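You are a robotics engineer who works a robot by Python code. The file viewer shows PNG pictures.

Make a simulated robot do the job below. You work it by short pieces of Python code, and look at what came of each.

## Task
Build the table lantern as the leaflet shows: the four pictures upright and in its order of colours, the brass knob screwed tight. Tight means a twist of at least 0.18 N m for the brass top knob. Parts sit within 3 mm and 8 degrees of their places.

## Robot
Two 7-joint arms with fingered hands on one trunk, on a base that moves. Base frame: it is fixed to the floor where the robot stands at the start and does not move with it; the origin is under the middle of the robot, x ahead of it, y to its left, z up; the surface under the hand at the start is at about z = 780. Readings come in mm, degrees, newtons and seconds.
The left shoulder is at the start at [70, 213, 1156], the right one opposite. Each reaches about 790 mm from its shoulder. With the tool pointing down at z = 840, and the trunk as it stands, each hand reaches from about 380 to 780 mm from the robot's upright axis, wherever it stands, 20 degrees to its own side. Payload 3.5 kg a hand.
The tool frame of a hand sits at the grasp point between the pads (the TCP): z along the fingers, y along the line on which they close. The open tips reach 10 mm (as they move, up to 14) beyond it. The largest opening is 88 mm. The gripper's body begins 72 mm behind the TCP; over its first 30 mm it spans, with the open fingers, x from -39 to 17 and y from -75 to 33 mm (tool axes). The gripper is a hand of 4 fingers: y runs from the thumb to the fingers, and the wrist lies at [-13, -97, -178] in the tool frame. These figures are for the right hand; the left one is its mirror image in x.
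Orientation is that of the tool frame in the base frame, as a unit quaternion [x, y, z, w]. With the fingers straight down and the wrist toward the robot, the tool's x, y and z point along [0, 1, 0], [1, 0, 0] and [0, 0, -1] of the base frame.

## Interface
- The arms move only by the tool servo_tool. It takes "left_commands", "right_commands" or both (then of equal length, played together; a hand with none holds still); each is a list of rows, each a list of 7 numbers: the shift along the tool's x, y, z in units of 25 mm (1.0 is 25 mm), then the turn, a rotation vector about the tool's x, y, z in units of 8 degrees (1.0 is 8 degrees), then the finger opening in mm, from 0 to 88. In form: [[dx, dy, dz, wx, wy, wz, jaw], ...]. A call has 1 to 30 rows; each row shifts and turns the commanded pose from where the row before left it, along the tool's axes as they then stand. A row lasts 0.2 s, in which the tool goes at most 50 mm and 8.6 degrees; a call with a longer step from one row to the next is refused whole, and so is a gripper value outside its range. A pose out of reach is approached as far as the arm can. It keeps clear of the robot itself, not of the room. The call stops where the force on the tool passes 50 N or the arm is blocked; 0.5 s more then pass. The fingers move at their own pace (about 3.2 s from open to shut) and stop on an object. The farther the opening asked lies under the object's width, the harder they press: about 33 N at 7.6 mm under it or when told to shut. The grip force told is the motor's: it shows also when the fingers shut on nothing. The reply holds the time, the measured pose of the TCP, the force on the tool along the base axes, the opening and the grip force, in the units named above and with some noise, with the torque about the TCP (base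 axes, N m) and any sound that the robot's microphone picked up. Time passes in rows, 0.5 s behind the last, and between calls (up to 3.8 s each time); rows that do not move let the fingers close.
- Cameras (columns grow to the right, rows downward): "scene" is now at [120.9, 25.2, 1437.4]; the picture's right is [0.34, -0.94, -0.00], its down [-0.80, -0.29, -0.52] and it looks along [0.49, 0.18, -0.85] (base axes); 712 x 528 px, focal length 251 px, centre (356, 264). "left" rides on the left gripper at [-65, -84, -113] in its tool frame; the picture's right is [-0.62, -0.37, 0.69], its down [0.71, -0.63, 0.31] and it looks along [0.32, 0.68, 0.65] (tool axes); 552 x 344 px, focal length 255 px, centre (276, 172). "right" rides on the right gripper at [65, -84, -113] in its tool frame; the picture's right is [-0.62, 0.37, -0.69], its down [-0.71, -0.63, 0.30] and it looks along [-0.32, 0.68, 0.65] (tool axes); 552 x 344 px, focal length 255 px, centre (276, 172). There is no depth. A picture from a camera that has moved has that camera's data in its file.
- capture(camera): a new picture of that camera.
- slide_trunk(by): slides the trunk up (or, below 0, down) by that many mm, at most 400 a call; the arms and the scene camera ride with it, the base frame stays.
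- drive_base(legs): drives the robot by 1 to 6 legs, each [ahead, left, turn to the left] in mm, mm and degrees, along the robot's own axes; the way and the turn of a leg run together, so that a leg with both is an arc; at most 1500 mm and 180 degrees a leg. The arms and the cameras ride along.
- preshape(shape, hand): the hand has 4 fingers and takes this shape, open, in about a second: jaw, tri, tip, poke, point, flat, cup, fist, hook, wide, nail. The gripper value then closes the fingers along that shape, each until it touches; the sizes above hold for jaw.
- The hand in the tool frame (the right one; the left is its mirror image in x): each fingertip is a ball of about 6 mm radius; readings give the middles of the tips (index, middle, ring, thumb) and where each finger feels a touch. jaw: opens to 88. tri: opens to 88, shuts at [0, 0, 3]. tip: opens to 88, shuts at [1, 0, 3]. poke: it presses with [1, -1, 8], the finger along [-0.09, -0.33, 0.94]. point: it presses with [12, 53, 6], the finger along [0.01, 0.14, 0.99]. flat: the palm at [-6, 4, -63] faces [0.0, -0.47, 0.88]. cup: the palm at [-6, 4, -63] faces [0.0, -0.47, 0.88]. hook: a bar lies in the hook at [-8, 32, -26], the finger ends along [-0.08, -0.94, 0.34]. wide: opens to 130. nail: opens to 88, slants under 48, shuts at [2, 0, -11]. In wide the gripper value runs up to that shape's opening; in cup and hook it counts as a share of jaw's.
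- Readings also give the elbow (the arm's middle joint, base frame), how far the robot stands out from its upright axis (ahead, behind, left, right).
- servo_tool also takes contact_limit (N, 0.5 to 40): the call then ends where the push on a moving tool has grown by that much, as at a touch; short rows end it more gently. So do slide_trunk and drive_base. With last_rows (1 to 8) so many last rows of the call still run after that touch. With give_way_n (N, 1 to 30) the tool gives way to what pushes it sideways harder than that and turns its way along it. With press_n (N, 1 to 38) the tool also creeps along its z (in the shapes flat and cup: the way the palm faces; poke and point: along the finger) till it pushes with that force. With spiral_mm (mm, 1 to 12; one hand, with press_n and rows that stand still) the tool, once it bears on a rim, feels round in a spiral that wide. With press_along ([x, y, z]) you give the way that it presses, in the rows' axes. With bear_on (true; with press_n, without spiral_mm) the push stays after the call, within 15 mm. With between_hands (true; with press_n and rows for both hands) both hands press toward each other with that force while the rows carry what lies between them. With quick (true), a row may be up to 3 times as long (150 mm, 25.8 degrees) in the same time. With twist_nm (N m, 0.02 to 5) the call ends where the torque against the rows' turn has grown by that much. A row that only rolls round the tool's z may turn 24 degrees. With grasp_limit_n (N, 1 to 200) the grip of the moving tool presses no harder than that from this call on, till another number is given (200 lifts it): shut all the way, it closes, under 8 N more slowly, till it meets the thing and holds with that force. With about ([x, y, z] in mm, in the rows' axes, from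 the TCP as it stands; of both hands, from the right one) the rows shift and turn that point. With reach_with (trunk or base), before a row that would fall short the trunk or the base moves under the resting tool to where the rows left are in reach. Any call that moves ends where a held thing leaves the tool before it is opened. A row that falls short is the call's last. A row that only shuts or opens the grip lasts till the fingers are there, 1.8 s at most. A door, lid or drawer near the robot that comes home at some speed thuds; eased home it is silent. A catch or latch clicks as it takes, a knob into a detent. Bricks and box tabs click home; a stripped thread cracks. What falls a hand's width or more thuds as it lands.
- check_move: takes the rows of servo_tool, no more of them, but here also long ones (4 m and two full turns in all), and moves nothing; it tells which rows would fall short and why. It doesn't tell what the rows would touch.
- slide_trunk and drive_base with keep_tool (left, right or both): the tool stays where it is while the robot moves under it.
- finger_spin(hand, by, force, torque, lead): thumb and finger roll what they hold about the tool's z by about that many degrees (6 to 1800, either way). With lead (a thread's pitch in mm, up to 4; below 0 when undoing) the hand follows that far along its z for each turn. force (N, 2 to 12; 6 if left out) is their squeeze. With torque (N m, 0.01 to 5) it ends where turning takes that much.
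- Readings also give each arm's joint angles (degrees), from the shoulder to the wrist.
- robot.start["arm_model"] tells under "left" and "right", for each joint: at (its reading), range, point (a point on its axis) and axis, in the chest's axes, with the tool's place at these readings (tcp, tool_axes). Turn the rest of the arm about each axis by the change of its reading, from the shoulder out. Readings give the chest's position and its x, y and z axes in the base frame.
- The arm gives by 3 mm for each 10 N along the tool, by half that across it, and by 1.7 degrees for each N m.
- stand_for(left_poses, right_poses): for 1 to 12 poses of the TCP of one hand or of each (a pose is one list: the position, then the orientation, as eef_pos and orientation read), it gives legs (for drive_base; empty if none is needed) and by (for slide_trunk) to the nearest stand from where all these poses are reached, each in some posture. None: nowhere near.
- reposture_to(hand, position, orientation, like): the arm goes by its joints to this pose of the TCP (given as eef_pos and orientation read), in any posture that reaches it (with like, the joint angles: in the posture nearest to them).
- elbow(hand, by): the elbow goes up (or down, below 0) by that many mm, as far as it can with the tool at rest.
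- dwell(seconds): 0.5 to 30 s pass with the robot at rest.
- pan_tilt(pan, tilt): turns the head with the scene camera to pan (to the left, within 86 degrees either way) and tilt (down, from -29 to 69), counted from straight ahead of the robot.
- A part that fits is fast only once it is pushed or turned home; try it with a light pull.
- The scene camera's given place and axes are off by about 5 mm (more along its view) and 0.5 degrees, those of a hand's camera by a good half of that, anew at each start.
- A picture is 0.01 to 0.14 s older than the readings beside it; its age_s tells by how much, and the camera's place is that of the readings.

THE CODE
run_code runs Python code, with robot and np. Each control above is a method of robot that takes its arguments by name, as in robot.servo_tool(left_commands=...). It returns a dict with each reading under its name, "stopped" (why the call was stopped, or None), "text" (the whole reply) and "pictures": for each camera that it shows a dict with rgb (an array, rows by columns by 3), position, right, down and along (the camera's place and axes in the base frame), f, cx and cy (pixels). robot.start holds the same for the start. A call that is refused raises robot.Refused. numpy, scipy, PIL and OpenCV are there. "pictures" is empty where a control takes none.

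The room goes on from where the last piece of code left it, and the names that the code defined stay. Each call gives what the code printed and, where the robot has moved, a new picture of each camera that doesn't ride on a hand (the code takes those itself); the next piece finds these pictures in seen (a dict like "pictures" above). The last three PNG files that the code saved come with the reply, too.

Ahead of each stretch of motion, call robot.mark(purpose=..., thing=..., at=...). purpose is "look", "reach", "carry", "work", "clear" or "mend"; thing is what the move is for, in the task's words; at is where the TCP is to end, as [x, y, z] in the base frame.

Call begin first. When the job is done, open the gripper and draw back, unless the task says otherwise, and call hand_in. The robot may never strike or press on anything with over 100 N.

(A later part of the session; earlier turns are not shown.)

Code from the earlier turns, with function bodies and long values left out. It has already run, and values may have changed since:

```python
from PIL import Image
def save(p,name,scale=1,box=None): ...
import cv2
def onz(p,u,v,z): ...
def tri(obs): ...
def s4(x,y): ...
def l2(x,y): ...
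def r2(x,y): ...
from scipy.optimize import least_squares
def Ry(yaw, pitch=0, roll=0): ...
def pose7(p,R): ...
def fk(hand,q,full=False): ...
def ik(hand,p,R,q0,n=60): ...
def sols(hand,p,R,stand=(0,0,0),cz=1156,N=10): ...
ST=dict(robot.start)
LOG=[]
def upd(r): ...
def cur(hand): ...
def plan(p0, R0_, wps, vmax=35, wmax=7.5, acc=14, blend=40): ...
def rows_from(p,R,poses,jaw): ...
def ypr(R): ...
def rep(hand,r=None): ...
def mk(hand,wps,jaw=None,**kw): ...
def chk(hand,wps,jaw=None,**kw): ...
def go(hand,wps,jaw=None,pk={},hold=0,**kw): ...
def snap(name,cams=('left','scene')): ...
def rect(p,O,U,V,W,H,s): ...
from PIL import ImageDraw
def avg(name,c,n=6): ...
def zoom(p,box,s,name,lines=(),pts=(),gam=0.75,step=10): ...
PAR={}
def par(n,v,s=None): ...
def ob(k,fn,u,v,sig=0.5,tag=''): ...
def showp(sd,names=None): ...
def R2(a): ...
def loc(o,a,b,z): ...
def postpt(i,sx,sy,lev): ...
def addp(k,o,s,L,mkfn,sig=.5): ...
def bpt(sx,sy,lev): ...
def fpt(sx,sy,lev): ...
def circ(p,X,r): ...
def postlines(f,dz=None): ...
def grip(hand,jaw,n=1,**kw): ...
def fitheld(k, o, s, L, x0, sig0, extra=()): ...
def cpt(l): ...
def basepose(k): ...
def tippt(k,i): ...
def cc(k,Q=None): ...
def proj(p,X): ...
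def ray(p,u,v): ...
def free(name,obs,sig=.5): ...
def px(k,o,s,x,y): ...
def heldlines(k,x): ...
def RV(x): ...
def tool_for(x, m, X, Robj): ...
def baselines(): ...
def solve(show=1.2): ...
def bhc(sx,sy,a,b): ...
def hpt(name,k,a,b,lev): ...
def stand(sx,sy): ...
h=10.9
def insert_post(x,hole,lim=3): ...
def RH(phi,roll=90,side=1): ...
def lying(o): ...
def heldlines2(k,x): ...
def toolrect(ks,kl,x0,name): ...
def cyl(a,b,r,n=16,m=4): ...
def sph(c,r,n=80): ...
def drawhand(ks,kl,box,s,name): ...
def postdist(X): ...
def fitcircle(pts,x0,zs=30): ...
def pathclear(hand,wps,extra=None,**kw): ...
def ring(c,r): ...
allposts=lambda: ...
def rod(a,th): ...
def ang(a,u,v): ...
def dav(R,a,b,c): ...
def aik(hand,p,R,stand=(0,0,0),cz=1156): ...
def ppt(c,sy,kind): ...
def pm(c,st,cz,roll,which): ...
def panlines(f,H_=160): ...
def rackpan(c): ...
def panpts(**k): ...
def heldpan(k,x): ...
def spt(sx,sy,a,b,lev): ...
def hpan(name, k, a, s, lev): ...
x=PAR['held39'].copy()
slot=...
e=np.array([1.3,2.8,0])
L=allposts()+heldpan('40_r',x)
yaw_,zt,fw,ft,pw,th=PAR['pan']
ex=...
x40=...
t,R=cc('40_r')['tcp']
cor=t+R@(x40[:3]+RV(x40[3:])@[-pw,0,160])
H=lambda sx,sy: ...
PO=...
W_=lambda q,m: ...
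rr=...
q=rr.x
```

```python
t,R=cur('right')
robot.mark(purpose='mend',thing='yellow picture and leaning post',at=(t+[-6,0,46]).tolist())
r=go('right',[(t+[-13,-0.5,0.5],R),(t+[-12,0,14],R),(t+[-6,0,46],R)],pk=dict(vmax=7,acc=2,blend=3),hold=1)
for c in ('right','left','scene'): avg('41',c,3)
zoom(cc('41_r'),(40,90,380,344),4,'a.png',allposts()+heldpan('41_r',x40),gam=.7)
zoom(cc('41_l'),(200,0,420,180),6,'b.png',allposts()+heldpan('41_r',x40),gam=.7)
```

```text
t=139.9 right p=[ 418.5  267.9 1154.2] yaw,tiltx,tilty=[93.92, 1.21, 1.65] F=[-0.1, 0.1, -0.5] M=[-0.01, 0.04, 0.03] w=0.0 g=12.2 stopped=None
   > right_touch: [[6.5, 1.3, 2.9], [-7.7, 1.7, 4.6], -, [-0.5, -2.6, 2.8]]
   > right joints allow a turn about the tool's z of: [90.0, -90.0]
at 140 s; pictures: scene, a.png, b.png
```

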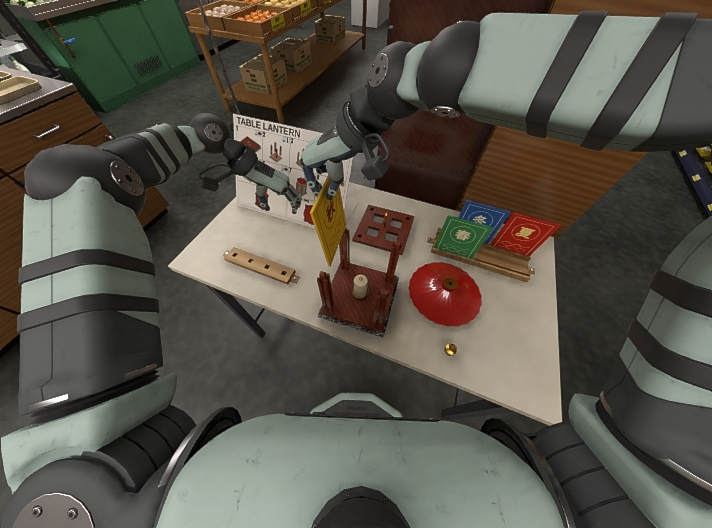

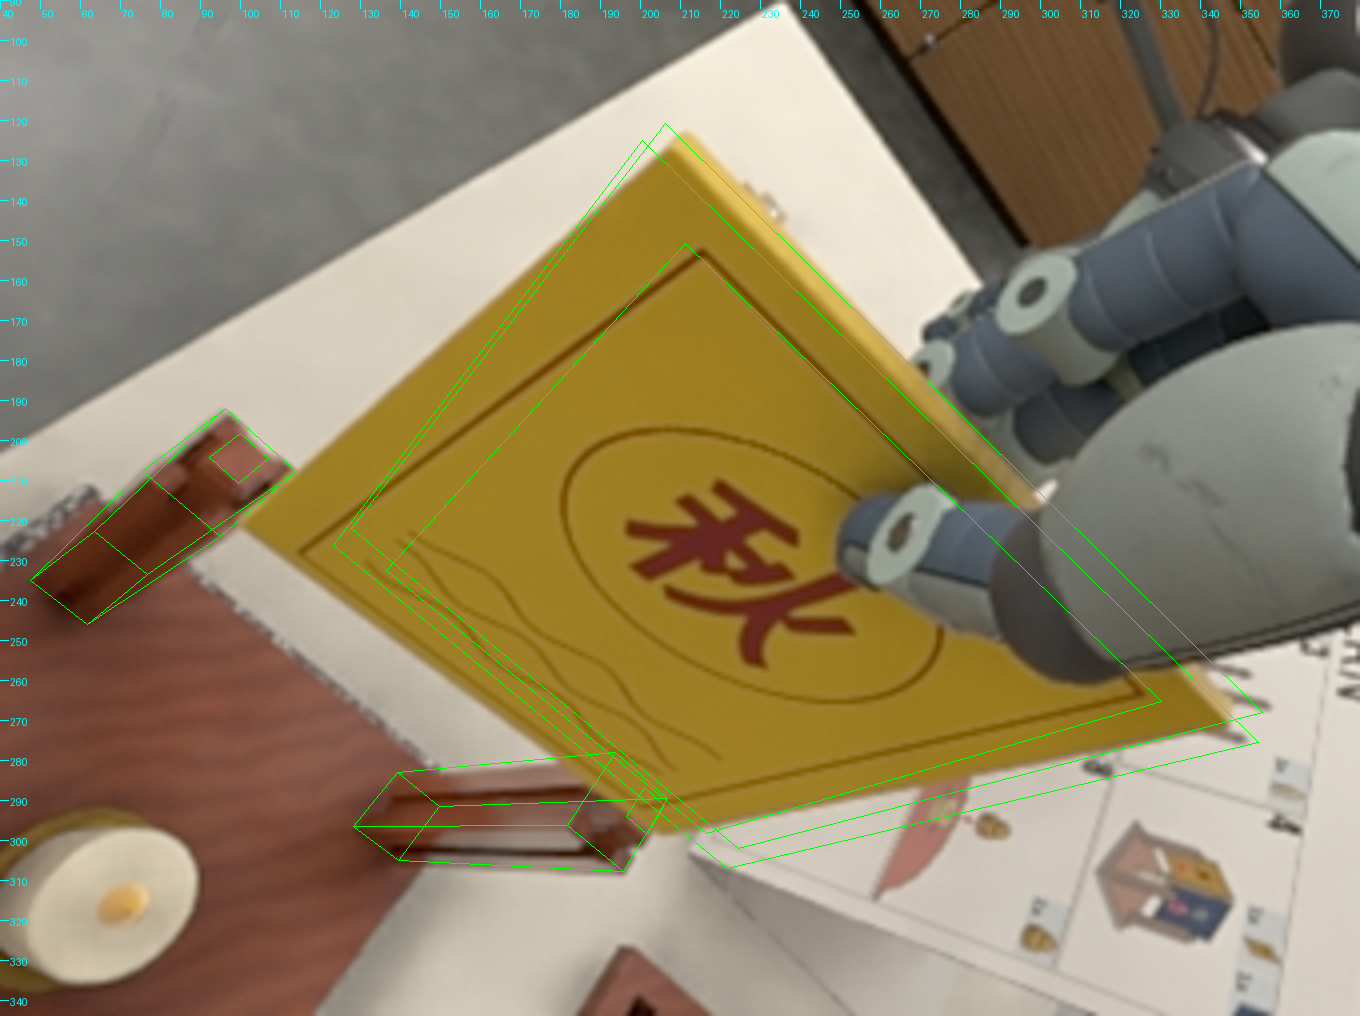

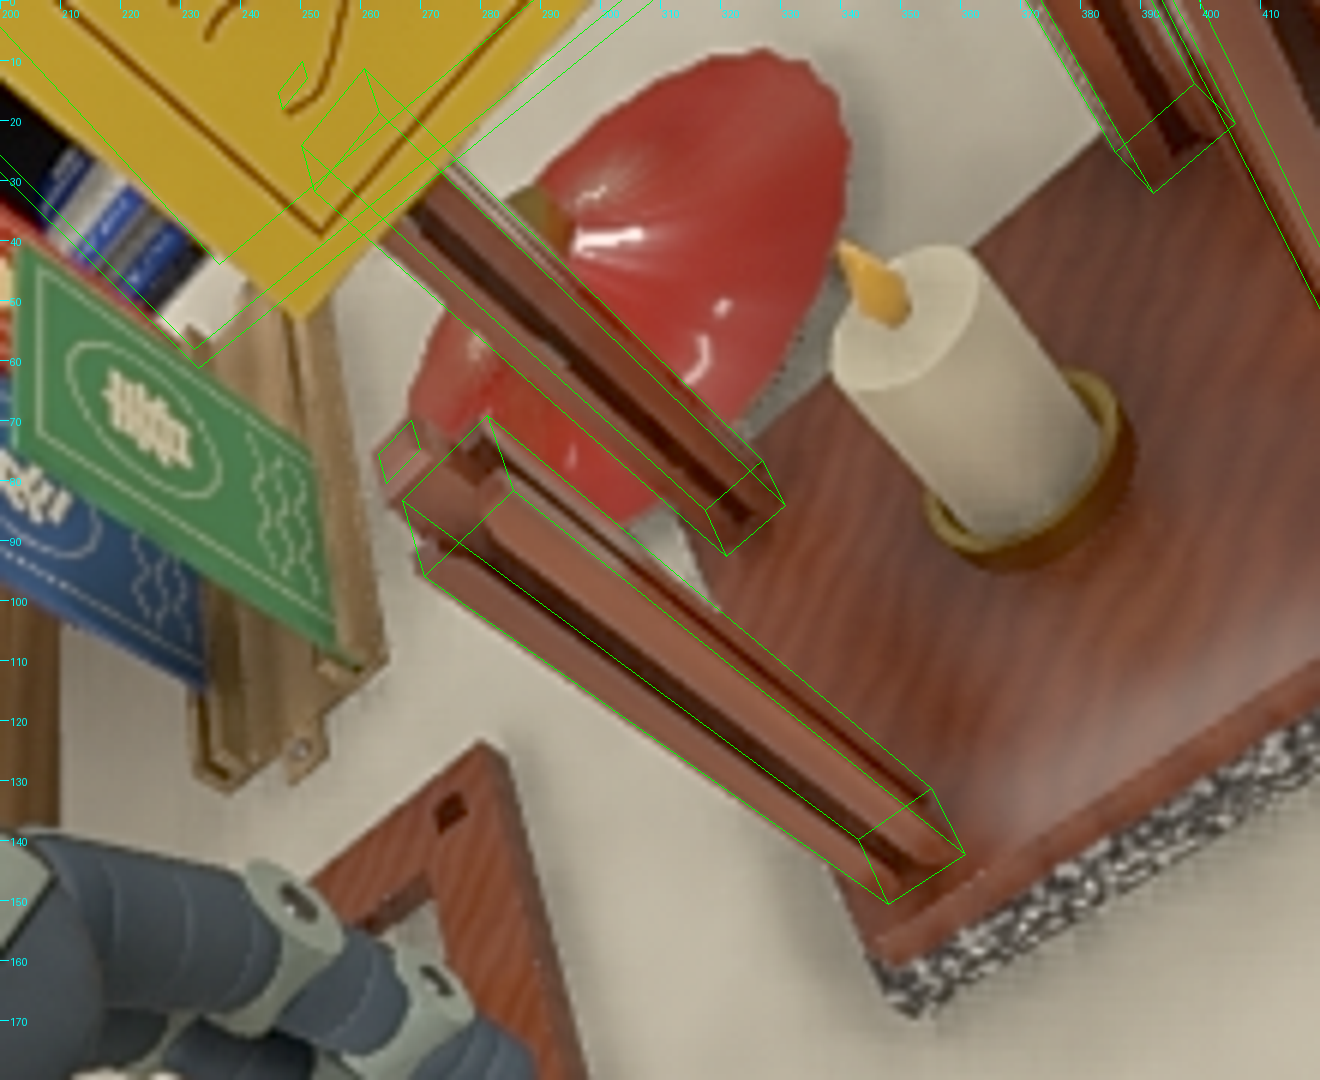

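```python
from scipy.ndimage import map_coordinates, gaussian_filter1d
from matplotlib.path import Path as MPath
```

```text
Traceback (most recent call last):
  File "code68", line 3, in <module>
    from matplotlib.path import Path as MPath
ModuleNotFoundError: No module named 'matplotlib'
at 140 s; pictures: none, as the robot has not moved
```

```python
from scipy.ndimage import map_coordinates, gaussian_filter1d
THUMB=np.array([(243,222),(250,208),(275,205),(296,208),(310,175),(420,150),(420,260),(335,260),(315,266),(290,255),(268,250),(246,240)],np.float32)
def autopanel(k,x0,dark,rads=(14,8,4,2.5),ymid=-0.5):
    p=cc(k);t,R=p['tcp'];yaw_,zt,fw,ft,pw,th=PAR['pan'];G=p['rgb'].astype(float)@[.33,.5,.17];G=-G if dark else G
    C=np.array([(fw,-th,ft),(-fw,-th,ft),(-fw,-th,160-ft),(fw,-th,160-ft),(fw,-th,ft)])
    M=np.array([C[i]+(C[i+1]-C[i])*s for i in range(4) for s in np.linspace(.04,.96,30)]);D=np.repeat(np.diff(C,axis=0),30,0)/100
    Wd=lambda x,m:t+(x[:3]+m@RV(x[3:]).T)@R.T
    x=np.array(x0,float)
    for rad in rads:
        uv=proj(p,Wd(x,M));dv=proj(p,Wd(x,M+D))-uv;n=np.c_[-dv[:,1],dv[:,0]];n/=np.linalg.norm(n,axis=1)[:,None]
        s=np.arange(-rad-3,rad+3.01,.1);Q=uv[:,None]+s[None,:,None]*n[:,None]
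        pr=map_coordinates(G,[Q[...,1]-.5,Q[...,0]-.5],order=3,mode='nearest')
        sc=np.minimum(pr[:,30:-30]-pr[:,12:-48],pr[:,30:-30]-pr[:,48:-12]);j=sc.argmax(1);val=sc.max(1)
        d2=-gaussian_filter1d(pr,6,axis=1,order=2)
        j=np.array([a+30-6+d2[i,a+24:a+37].argmax() for i,a in enumerate(j)]);q=Q[np.arange(len(M)),j]
        ok=(val>3)&np.array([cv2.pointPolygonTest(THUMB,(float(a),float(b)),False)<0 for a,b in q])
        f=lambda y:np.r_[((proj(p,Wd(y,M[ok]))-q[ok])*n[ok]).sum(1)/.6,((y[:3]+RV(y[3:])@[0,0,20])[1]-ymid)/1.,(y-x0)/[8,8,8,15,15,15]]
        r=least_squares(f,x,loss='cauchy',f_scale=max(1,rad/3));x=r.x
    print('held',np.round(x,2).tolist(),'n',ok.reshape(4,30).sum(1),'med res',np.median(np.abs(r.fun[:-7])*.6).round(2))
    return x
def foot(k,x):
    t,R=cc(k)['tcp'];pw,th=PAR['pan'][4:6]
    return np.array([t+R@(x[:3]+RV(x[3:])@[a*pw,s*th,160]) for a,s in [(1,1),(1,-1),(-1,-1),(-1,1),(1,1)]])
def topviews(k,x,posts,name,sh=(0,0)):
    ZS=PAR['base'][3]+PAR['post'][3]-PAR['post'][2];F=foot(k,x);s=16;ims=[];U=np.r_[R2(PAR['base'][2])@[0,-1],0];V=np.r_[R2(PAR['base'][2])@[-1,0],0]
    for sx,sy in posts:
        c=np.r_[H(sx,sy)[:2],ZS];O=c-20*U-20*V
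        im=Image.fromarray((255*(rect(cc(k),O,U,V,40,40,s)/255.)**.6).astype(np.uint8));d=ImageDraw.Draw(im)
        P2=lambda X:[(float((q-O)@U*s),float((q-O)@V*s)) for q in X]
        for a in (1,-1):
            for b in (1,-1): d.line(P2([c+a*10.9*U+b*5*V,c+a*10.9*U+b*10.9*V,c+a*5*U+b*10.9*V]),fill=(0,255,0))
        d.line(P2(F),fill=(0,255,255));d.text((4,4),str((sx,sy))+' up=+x left=+y, 16px/mm',fill=(0,0,255));ims.append(np.array(im))
    Image.fromarray(np.hstack(ims)).save(name)
    Lc=(F[:,:2]-PAR['base'][:2])@R2(PAR['base'][2]);print('corners in lantern frame',np.r_[Lc[:2].mean(0),F[0,2]],np.r_[Lc[2:4].mean(0),F[2,2]],'panel ypr',ypr(cc(k)['tcp'][1]@RV(x[3:])).tolist())
xa=autopanel('37_r',PAR['held39'],True);xa=autopanel('39_r',PAR['held39'],True);topviews('39_r',xa,[(-1,1),(1,1)],'a.png')
topviews('40_r',xa,[(-1,1),(1,1)],'b.png')
x=fitheld('41_r',(40,90),4,panpts(TL=(701,253),TR=(1143,692),BL=(301,551),BR=(639,807)),np.array([1.6,-.5,-17,5,-3,0]),np.array([3,2,3,5,10,10.]))
x=autopanel('41_r',x,True,(3,2));topviews('41_r',x,[(-1,1),(1,1)],'c.png')
```

```text
held [1.26, -0.27, -16.55, 1.64, 1.17, 1.8] n [12 30 30 30] med res 0.05
held [1.22, -0.22, -16.46, 1.66, 1.29, 2.14] n [12 30 30 30] med res 0.01
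corners in lantern frame [ -62.1   65.5 1000.3] [  59.1   64.9 1000.3] panel ypr [91.74, -0.02, -0.07]
corners in lantern frame [-60.6  70.5 966.4] [ 60.6  69.9 966.5] panel ypr [91.76, 0.05, -0.07]
held [1.58, 1.64, -16.29, 6.63, -1.08, -1.07] res [0.2, -0.4, -0.4, 0.4, -0.3, 0.3, 0.6, -0.3]
held [1.49, 1.51, -16.64, 6.7, -1.1, -1.04] n [13 30 30 30] med res 0.01
corners in lantern frame [ -58.1   53.5 1008.9] [  62.9   59.7 1014.4] panel ypr [94.71, 2.8, -4.95]
at 140 s; pictures: a.png, b.png, c.png
```

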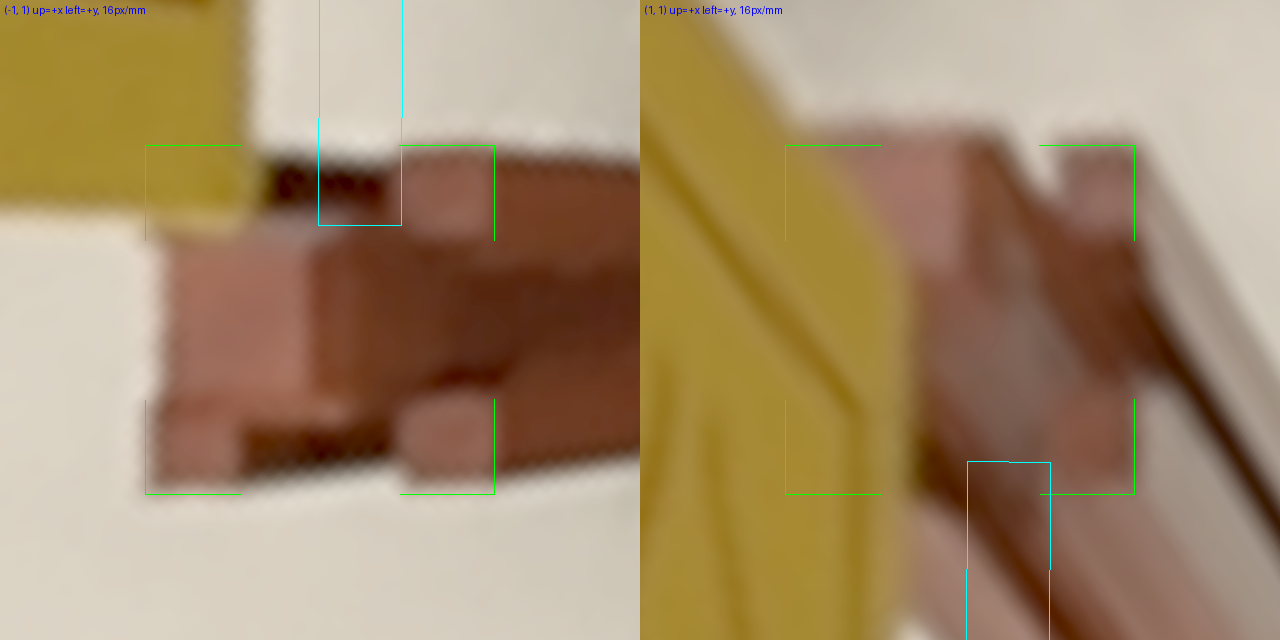

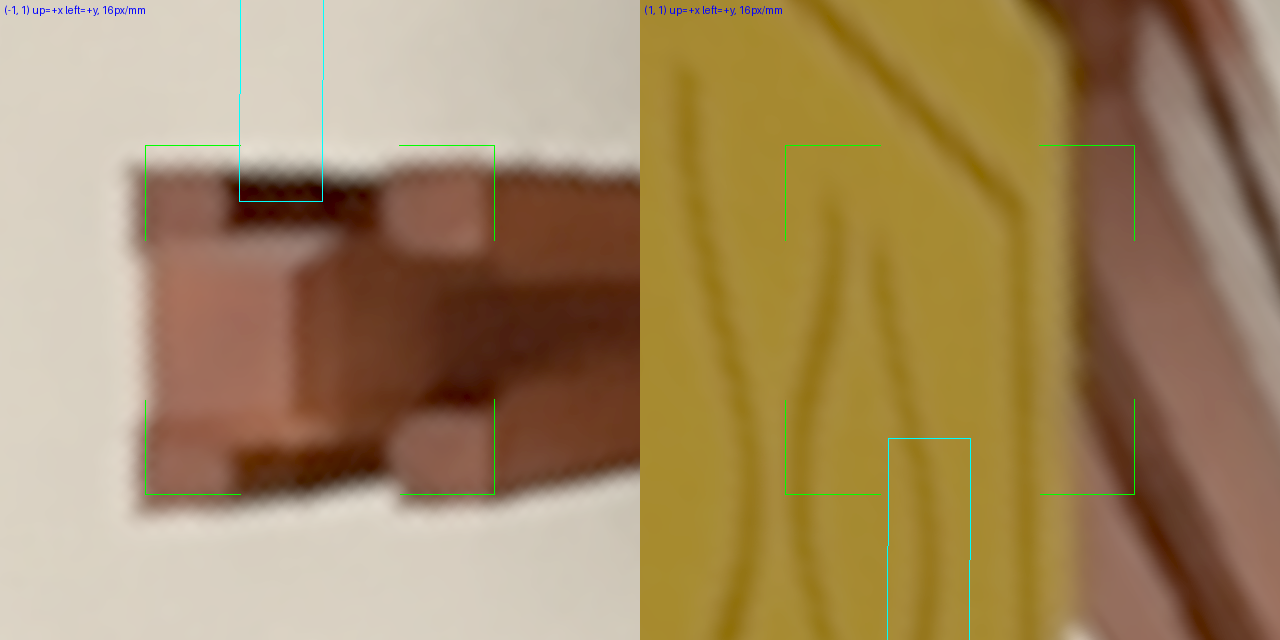

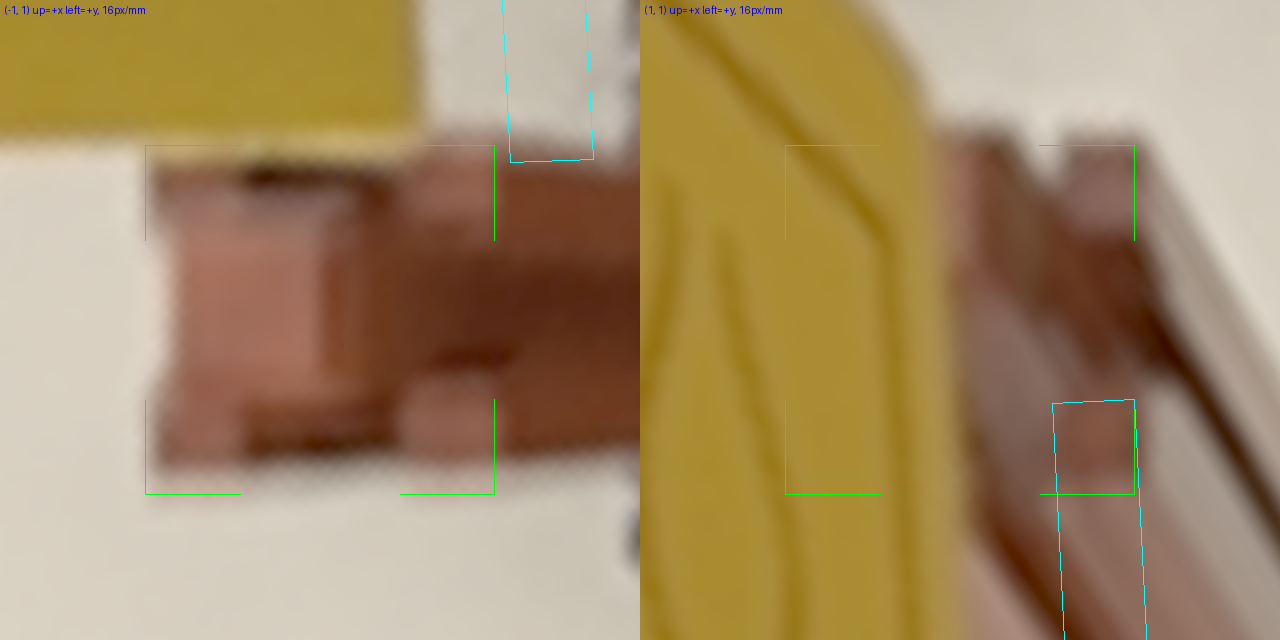

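```python
ZT=PAR['base'][3]+PAR['post'][4]-PAR['post'][2];ZS=PAR['base'][3]+PAR['post'][3]-PAR['post'][2]
T,RT=tool_for(x,[0,0,160],np.r_[slot['y'][0],ZT+6],Ry(slot['y'][1]));print(T)
robot.mark(purpose='carry',thing='yellow picture',at=(T-[0,0,182]).tolist())
r=go('right',[(T+[0,0,10],RT),(T,RT)],pk=dict(vmax=5,acc=3,wmax=2,blend=3),hold=1)
PP=dict(y=[(-1,1),(1,1)],b=[(1,1),(1,-1)],r=[(-1,1),(-1,-1)],g=[(-1,-1),(1,-1)])
NP=[42]
def look(c,x,rads=(8,4,2.5)):
    n=str(NP[0]);NP[0]+=1
    for cam in ('right','left','scene'): avg(n,cam,3)
    x=autopanel(n+'_r',x,c=='y',rads);topviews(n+'_r',x,PP[c],'a.png')
    F=foot(n+'_r',x);L=allposts()+heldpan(n+'_r',x)
    uv=proj(cc(n+'_s'),F);b=np.r_[uv.min(0)-14,uv.max(0)+14].astype(int).tolist()
    Image.fromarray(np.hstack([np.array(zoom(cc(n+'_s'),tuple(b),9,None,l,gam=.7)) for l in (L,[])])).save('b.png')
    Image.fromarray(np.hstack([np.array(zoom(cc(n+'_l'),(230,0,310,110),9,None,l,gam=.7)) for l in (L,[])])).save('c.png')
    return x
x=look('y',x)
```

```text
[ 422.7  266.8 1138.6]
t=143.0 right p=[ 422.6  266.4 1138.6] yaw,tiltx,tilty=[90.98, -1.09, 6.53] F=[0.4, 0.2, -0.5] M=[-0.02, -0.01, 0.01] w=0.8 g=12.6 stopped=None
   > right_touch: [[8.5, 1.3, 3.3], [-6.9, 1.8, 2.8], -, [1.2, -4.5, 1.6]]
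   > right joints allow a turn about the tool's z of: [100.0, -100.0]
held [2.3, 0.33, -16.79, 4.06, -2.14, -1.85] n [13 29 30 30] med res 0.01
corners in lantern frame [-58.   72.6 994.2] [ 63.2  74.1 996.8] panel ypr [92.8, 1.21, 2.51]
at 143 s; pictures: scene, a.png, b.png, c.png
```

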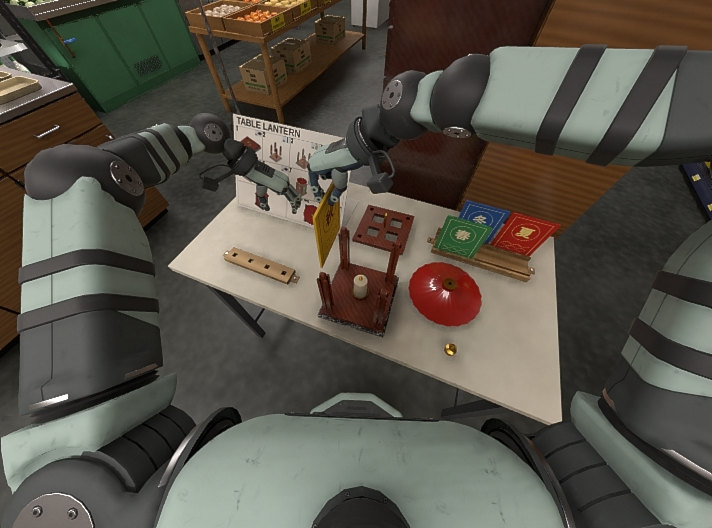

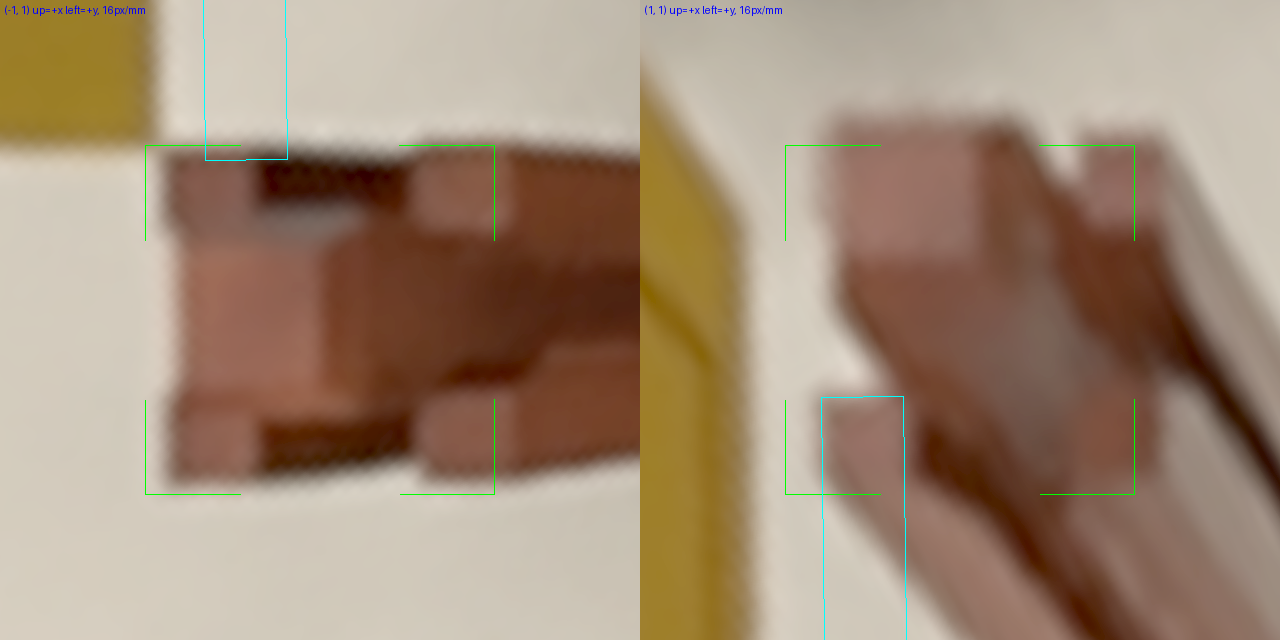

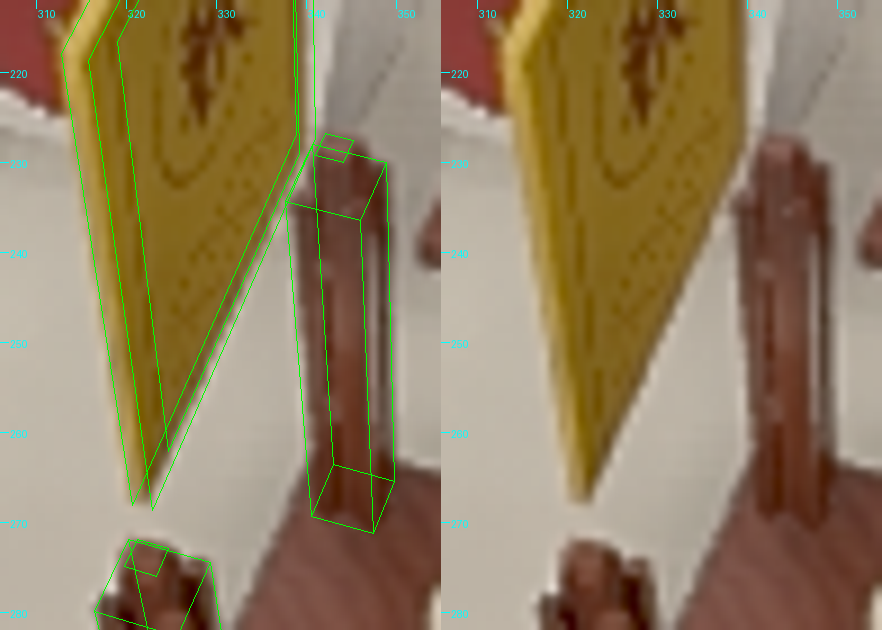

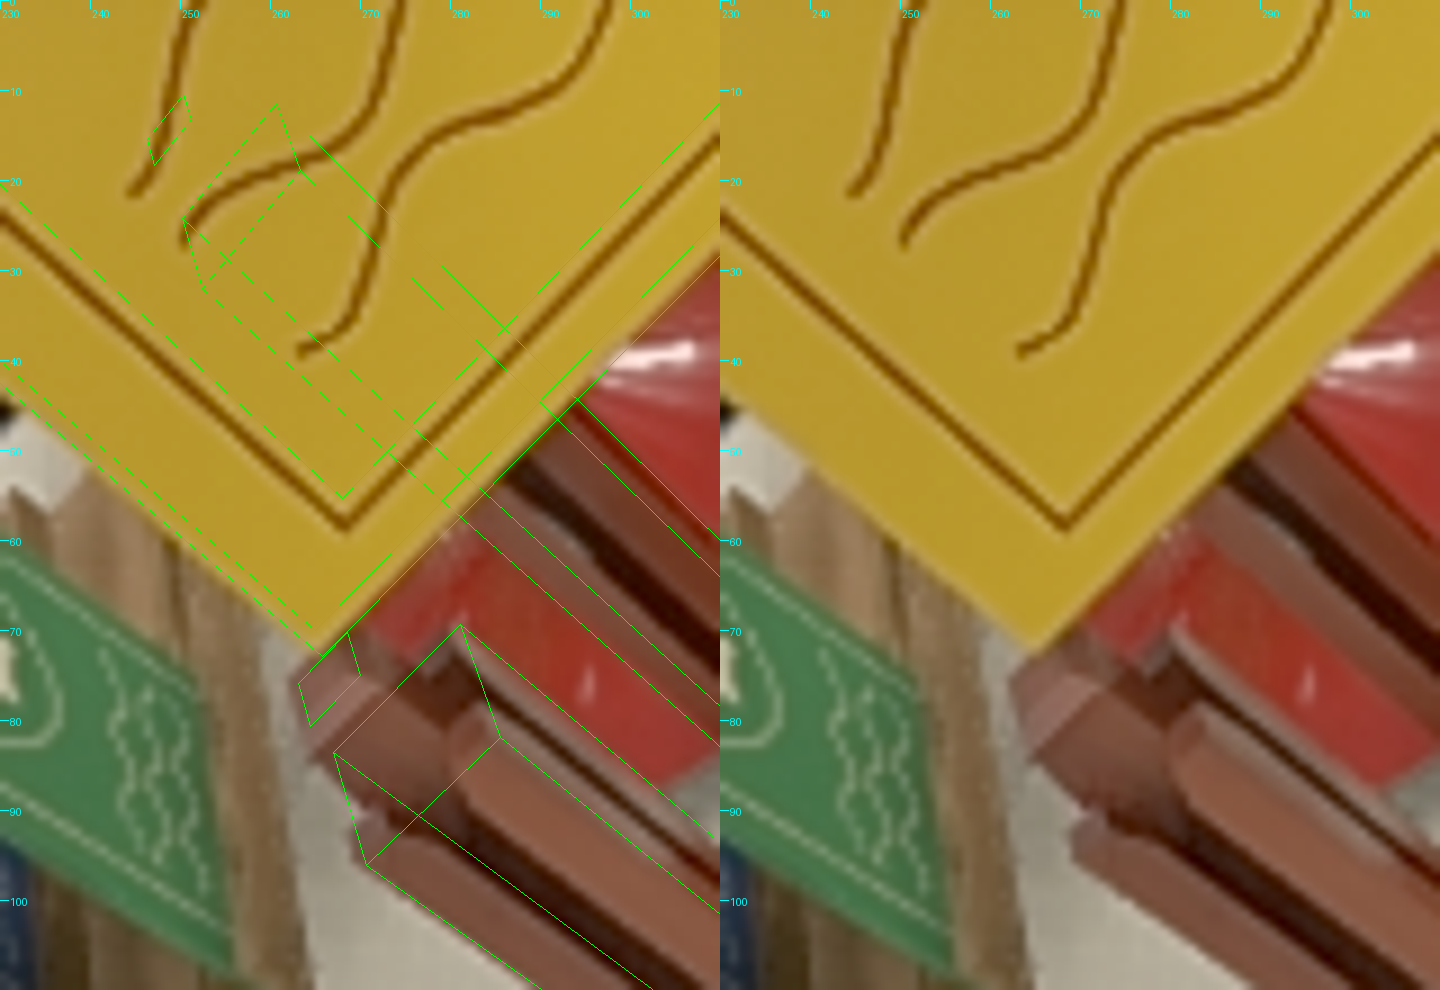

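```python
for i in range(3):
    r=upd(robot.dwell(seconds=0.8));print(ST['t'],ST['right_eef_pos'],ST['right_width'],ST['right_gripper_force'],ST['right_fingertips'])
    avg('tmp','right',2);x=autopanel('tmp_r',x,True,(8,4,2.5))
for r in LOG[-10:]: print(r['t'],r['right_width'],r['right_gripper_force'],r['right_fingertips'])
```

```text
143.8 [421.8, 268.2, 1138.7] 0.8 12.0 [[8.5, 4.6, 3.4], [-7.4, 4.9, 2.4], [-20.6, -4.5, -55.1], [0.8, -7.5, 1.0]]
held [2.56, 0.06, -16.36, 2.93, -2.45, -0.28] n [13 30 30 30] med res 0.09
144.6 [421.8, 268.2, 1138.6] 0.8 12.1 [[8.5, 4.6, 3.4], [-7.4, 4.9, 2.4], [-20.6, -4.5, -55.1], [0.8, -7.5, 1.0]]
held [2.6, -0.0, -16.42, 2.88, -2.46, -0.3] n [13 30 30 30] med res 0.09
145.4 [421.7, 268.2, 1138.6] 0.8 12.1 [[8.5, 4.6, 3.4], [-7.4, 4.9, 2.4], [-20.6, -4.5, -55.1], [0.8, -7.5, 1.0]]
held [2.59, -0.02, -16.45, 2.88, -2.46, -0.3] n [13 30 30 30] med res 0.02
126.1 0.0 11.8 [[7.9, 4.9, 3.8], [-5.6, 5.7, 2.6], [-20.6, -4.5, -55.1], [1.3, -7.1, 2.3]]
129.4 0.0 12.2 [[7.9, 4.9, 3.8], [-5.6, 5.7, 2.6], [-20.6, -4.5, -55.1], [1.3, -7.1, 2.3]]
130.6 0.0 12.5 [[7.9, 4.9, 3.8], [-5.6, 5.7, 2.6], [-20.6, -4.5, -55.1], [1.3, -7.1, 2.3]]
134.2 0.0 11.8 [[7.9, 4.9, 3.8], [-5.6, 5.7, 2.6], [-20.6, -4.5, -55.1], [1.3, -7.1, 2.3]]
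137.3 0.5 12.0 [[7.0, 5.8, 4.3], [-7.6, 5.3, 3.4], [-20.6, -4.5, -55.1], [1.3, -7.1, 2.3]]
139.9 0.0 12.2 [[7.2, 4.9, 4.1], [-8.8, 4.8, 3.9], [-20.6, -4.5, -55.1], [0.5, -6.4, 1.5]]
143.0 0.8 12.6 [[8.5, 4.6, 3.4], [-7.4, 4.9, 2.4], [-20.6, -4.5, -55.1], [0.8, -7.5, 1.0]]
143.8 0.8 12.0 [[8.5, 4.6, 3.4], [-7.4, 4.9, 2.4], [-20.6, -4.5, -55.1], [0.8, -7.5, 1.0]]
144.6 0.8 12.1 [[8.5, 4.6, 3.4], [-7.4, 4.9, 2.4], [-20.6, -4.5, -55.1], [0.8, -7.5, 1.0]]
145.4 0.8 12.1 [[8.5, 4.6, 3.4], [-7.4, 4.9, 2.4], [-20.6, -4.5, -55.1], [0.8, -7.5, 1.0]]
at 145 s; pictures: scene
```

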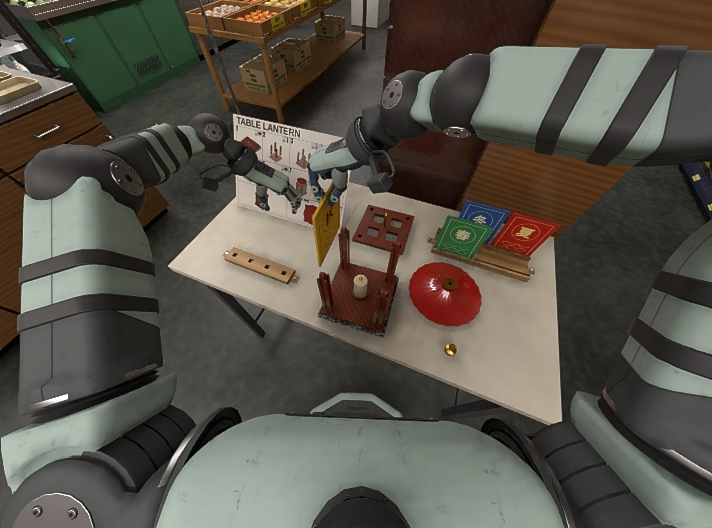

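```python
T,RT=tool_for(x,[0,0,160],np.r_[slot['y'][0],ZT+3]+[0.5,0,0],Ry(slot['y'][1]));print(T)
r=go('right',[(T,RT)],pk=dict(vmax=3,acc=2,wmax=1.2),hold=2)
x=look('y',x)
```

```text
[ 423.9  267.3 1135.8]
t=146.8 right p=[ 424.4  267.4 1136.1] yaw,tiltx,tilty=[91.66, -2.56, 2.83] F=[0.6, 0.1, -0.3] M=[0.0, 0.02, -0.01] w=0.8 g=11.4 stopped=None
   > left_mean force: [0.64, 0.35, -0.03]
   > right_mean force: [-0.29, -0.32, -0.24]
   > right_touch: [[8.1, 1.0, 3.7], [-6.6, 1.6, 3.1], -, [0.9, -4.0, 2.2]]
   > right joints allow a turn about the tool's z of: [90.0, -90.0]
held [2.69, -0.31, -16.49, 2.16, -2.65, -0.03] n [13 30 30 30] med res 0.01
corners in lantern frame [-59.2  70.2 992.5] [ 62.   69.6 992.8] panel ypr [91.73, 0.15, 0.74]
at 147 s; pictures: scene, a.png, b.png, c.png
```

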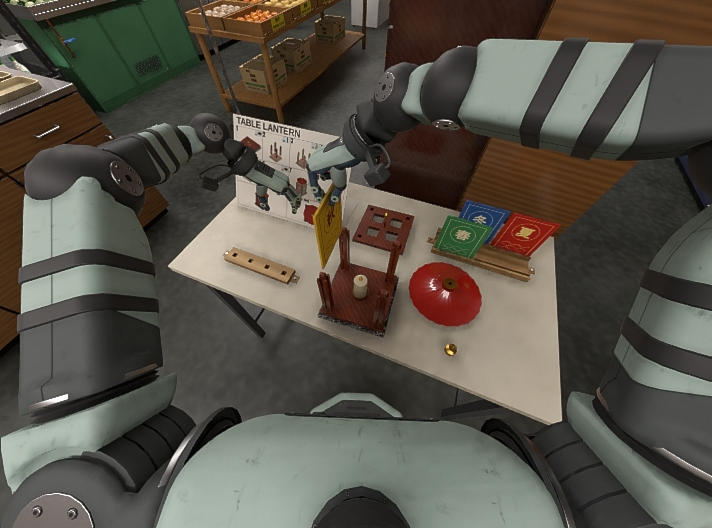

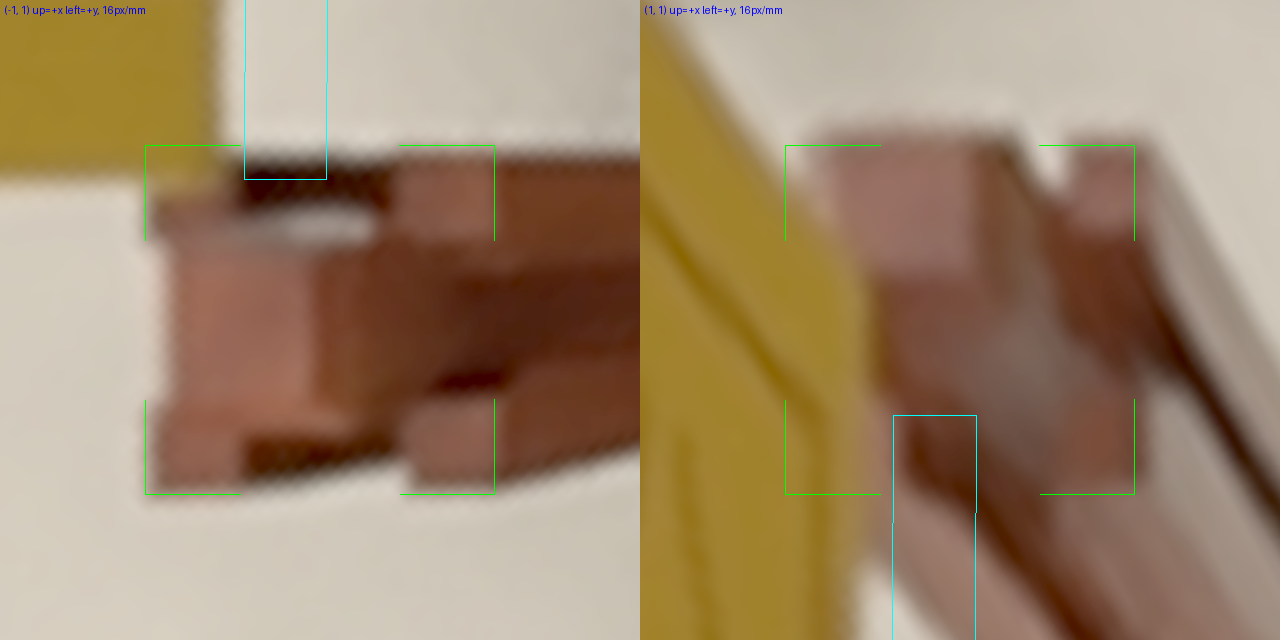

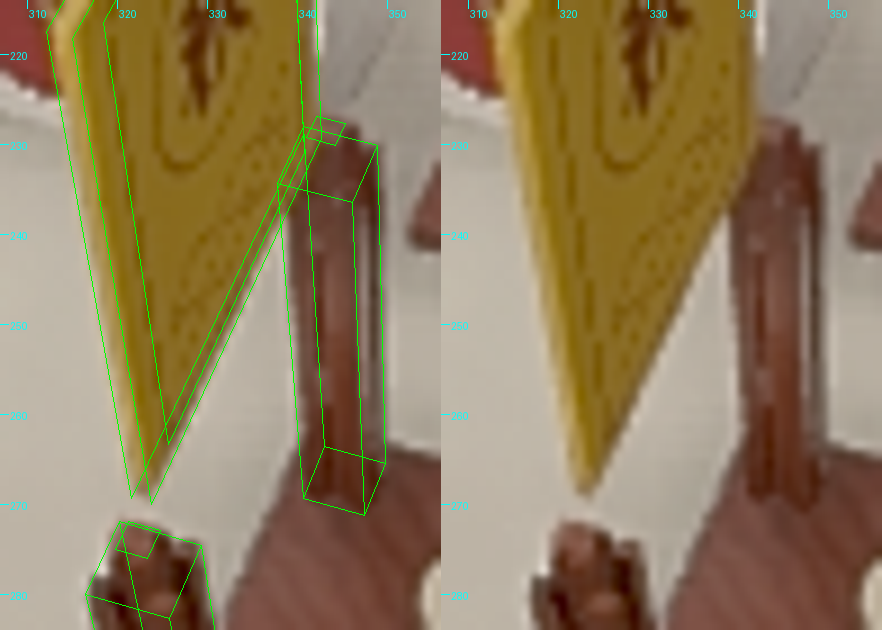

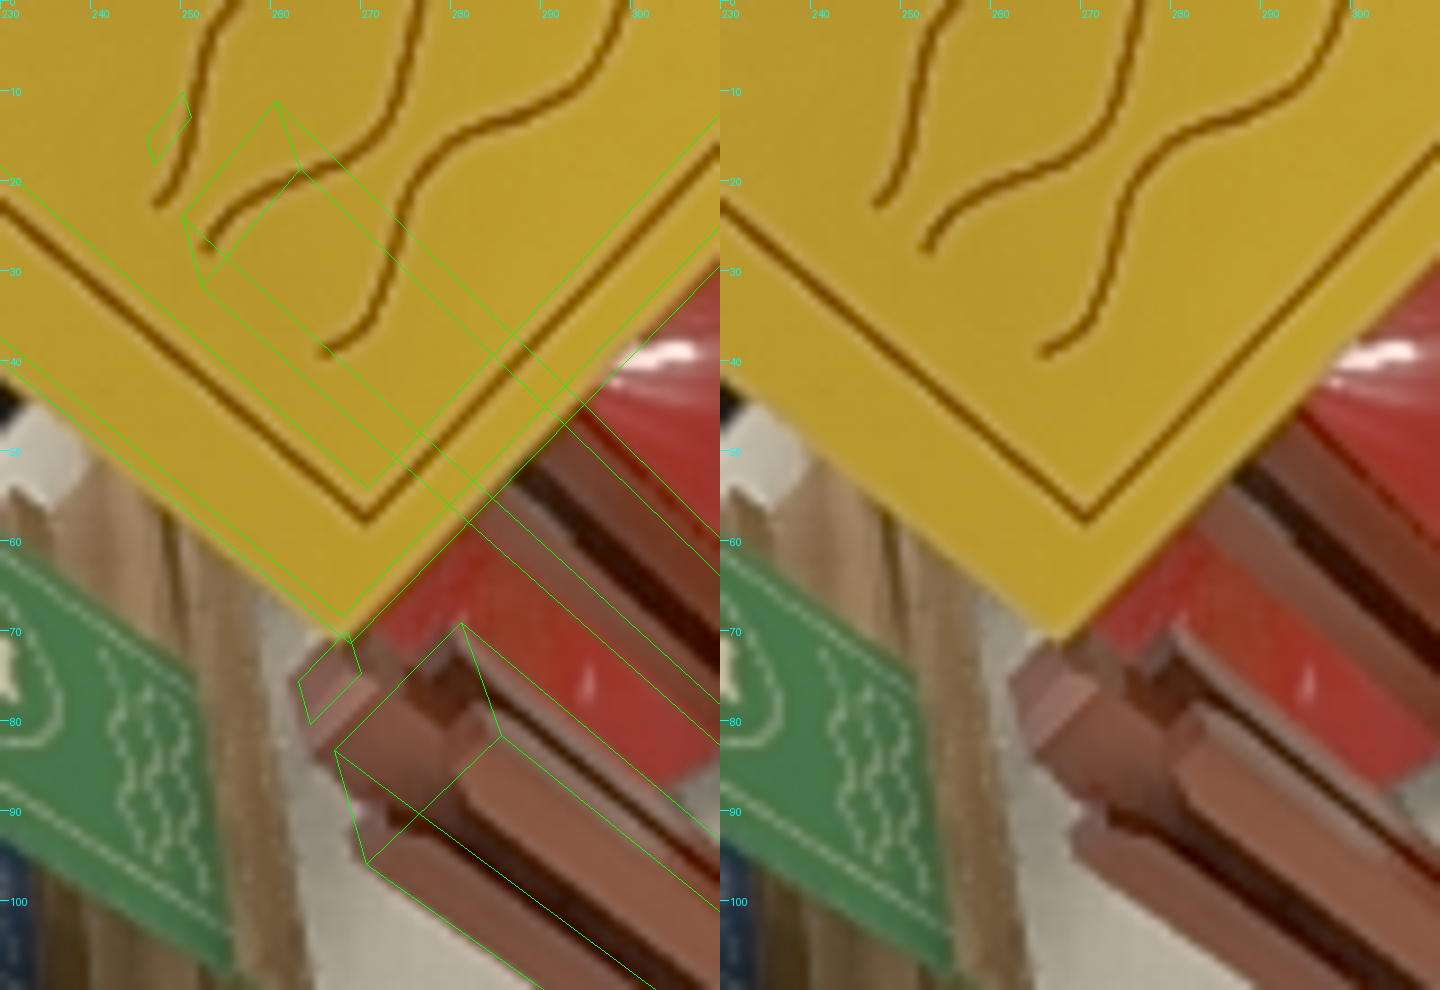

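```python
def nudge(dx,dy,dz,dyaw=0,lim=2,v=3.5,first=2):
    t,R=cur('right');e=np.r_[R2(PAR['base'][2])@[dx,dy],0];R=RV([0,0,dyaw])@R
    return go('right',[(t+e+[0,0,-first],R),(t+e+[0,0,dz],R)],pk=dict(vmax=v,acc=3,blend=1,wmax=1),contact_limit=lim)
r=nudge(-1.2,-2.3,-14)
x=look('y',x)
```

```text
t=148.7 right p=[ 423.4  265.4 1121.8] yaw,tiltx,tilty=[91.77, -2.57, 2.82] F=[0.3, 0.3, -0.8] M=[-0.01, 0.04, -0.02] w=0.9 g=11.7 stopped=None
   > right_touch: [[6.5, 1.6, 3.1], [-7.8, 1.2, 3.7], -, [0.4, -3.9, 2.4]]
   > right joints allow a turn about the tool's z of: [90.0, -90.0]
held [2.11, -0.02, -16.97, 2.76, -3.51, 2.75] n [14 30 30 30] med res 0.02
corners in lantern frame [-57.5  69.4 977.9] [ 63.6  63.2 979.8] panel ypr [89.06, 0.93, 0.11]
at 149 s; pictures: scene, a.png, b.png, c.png
```

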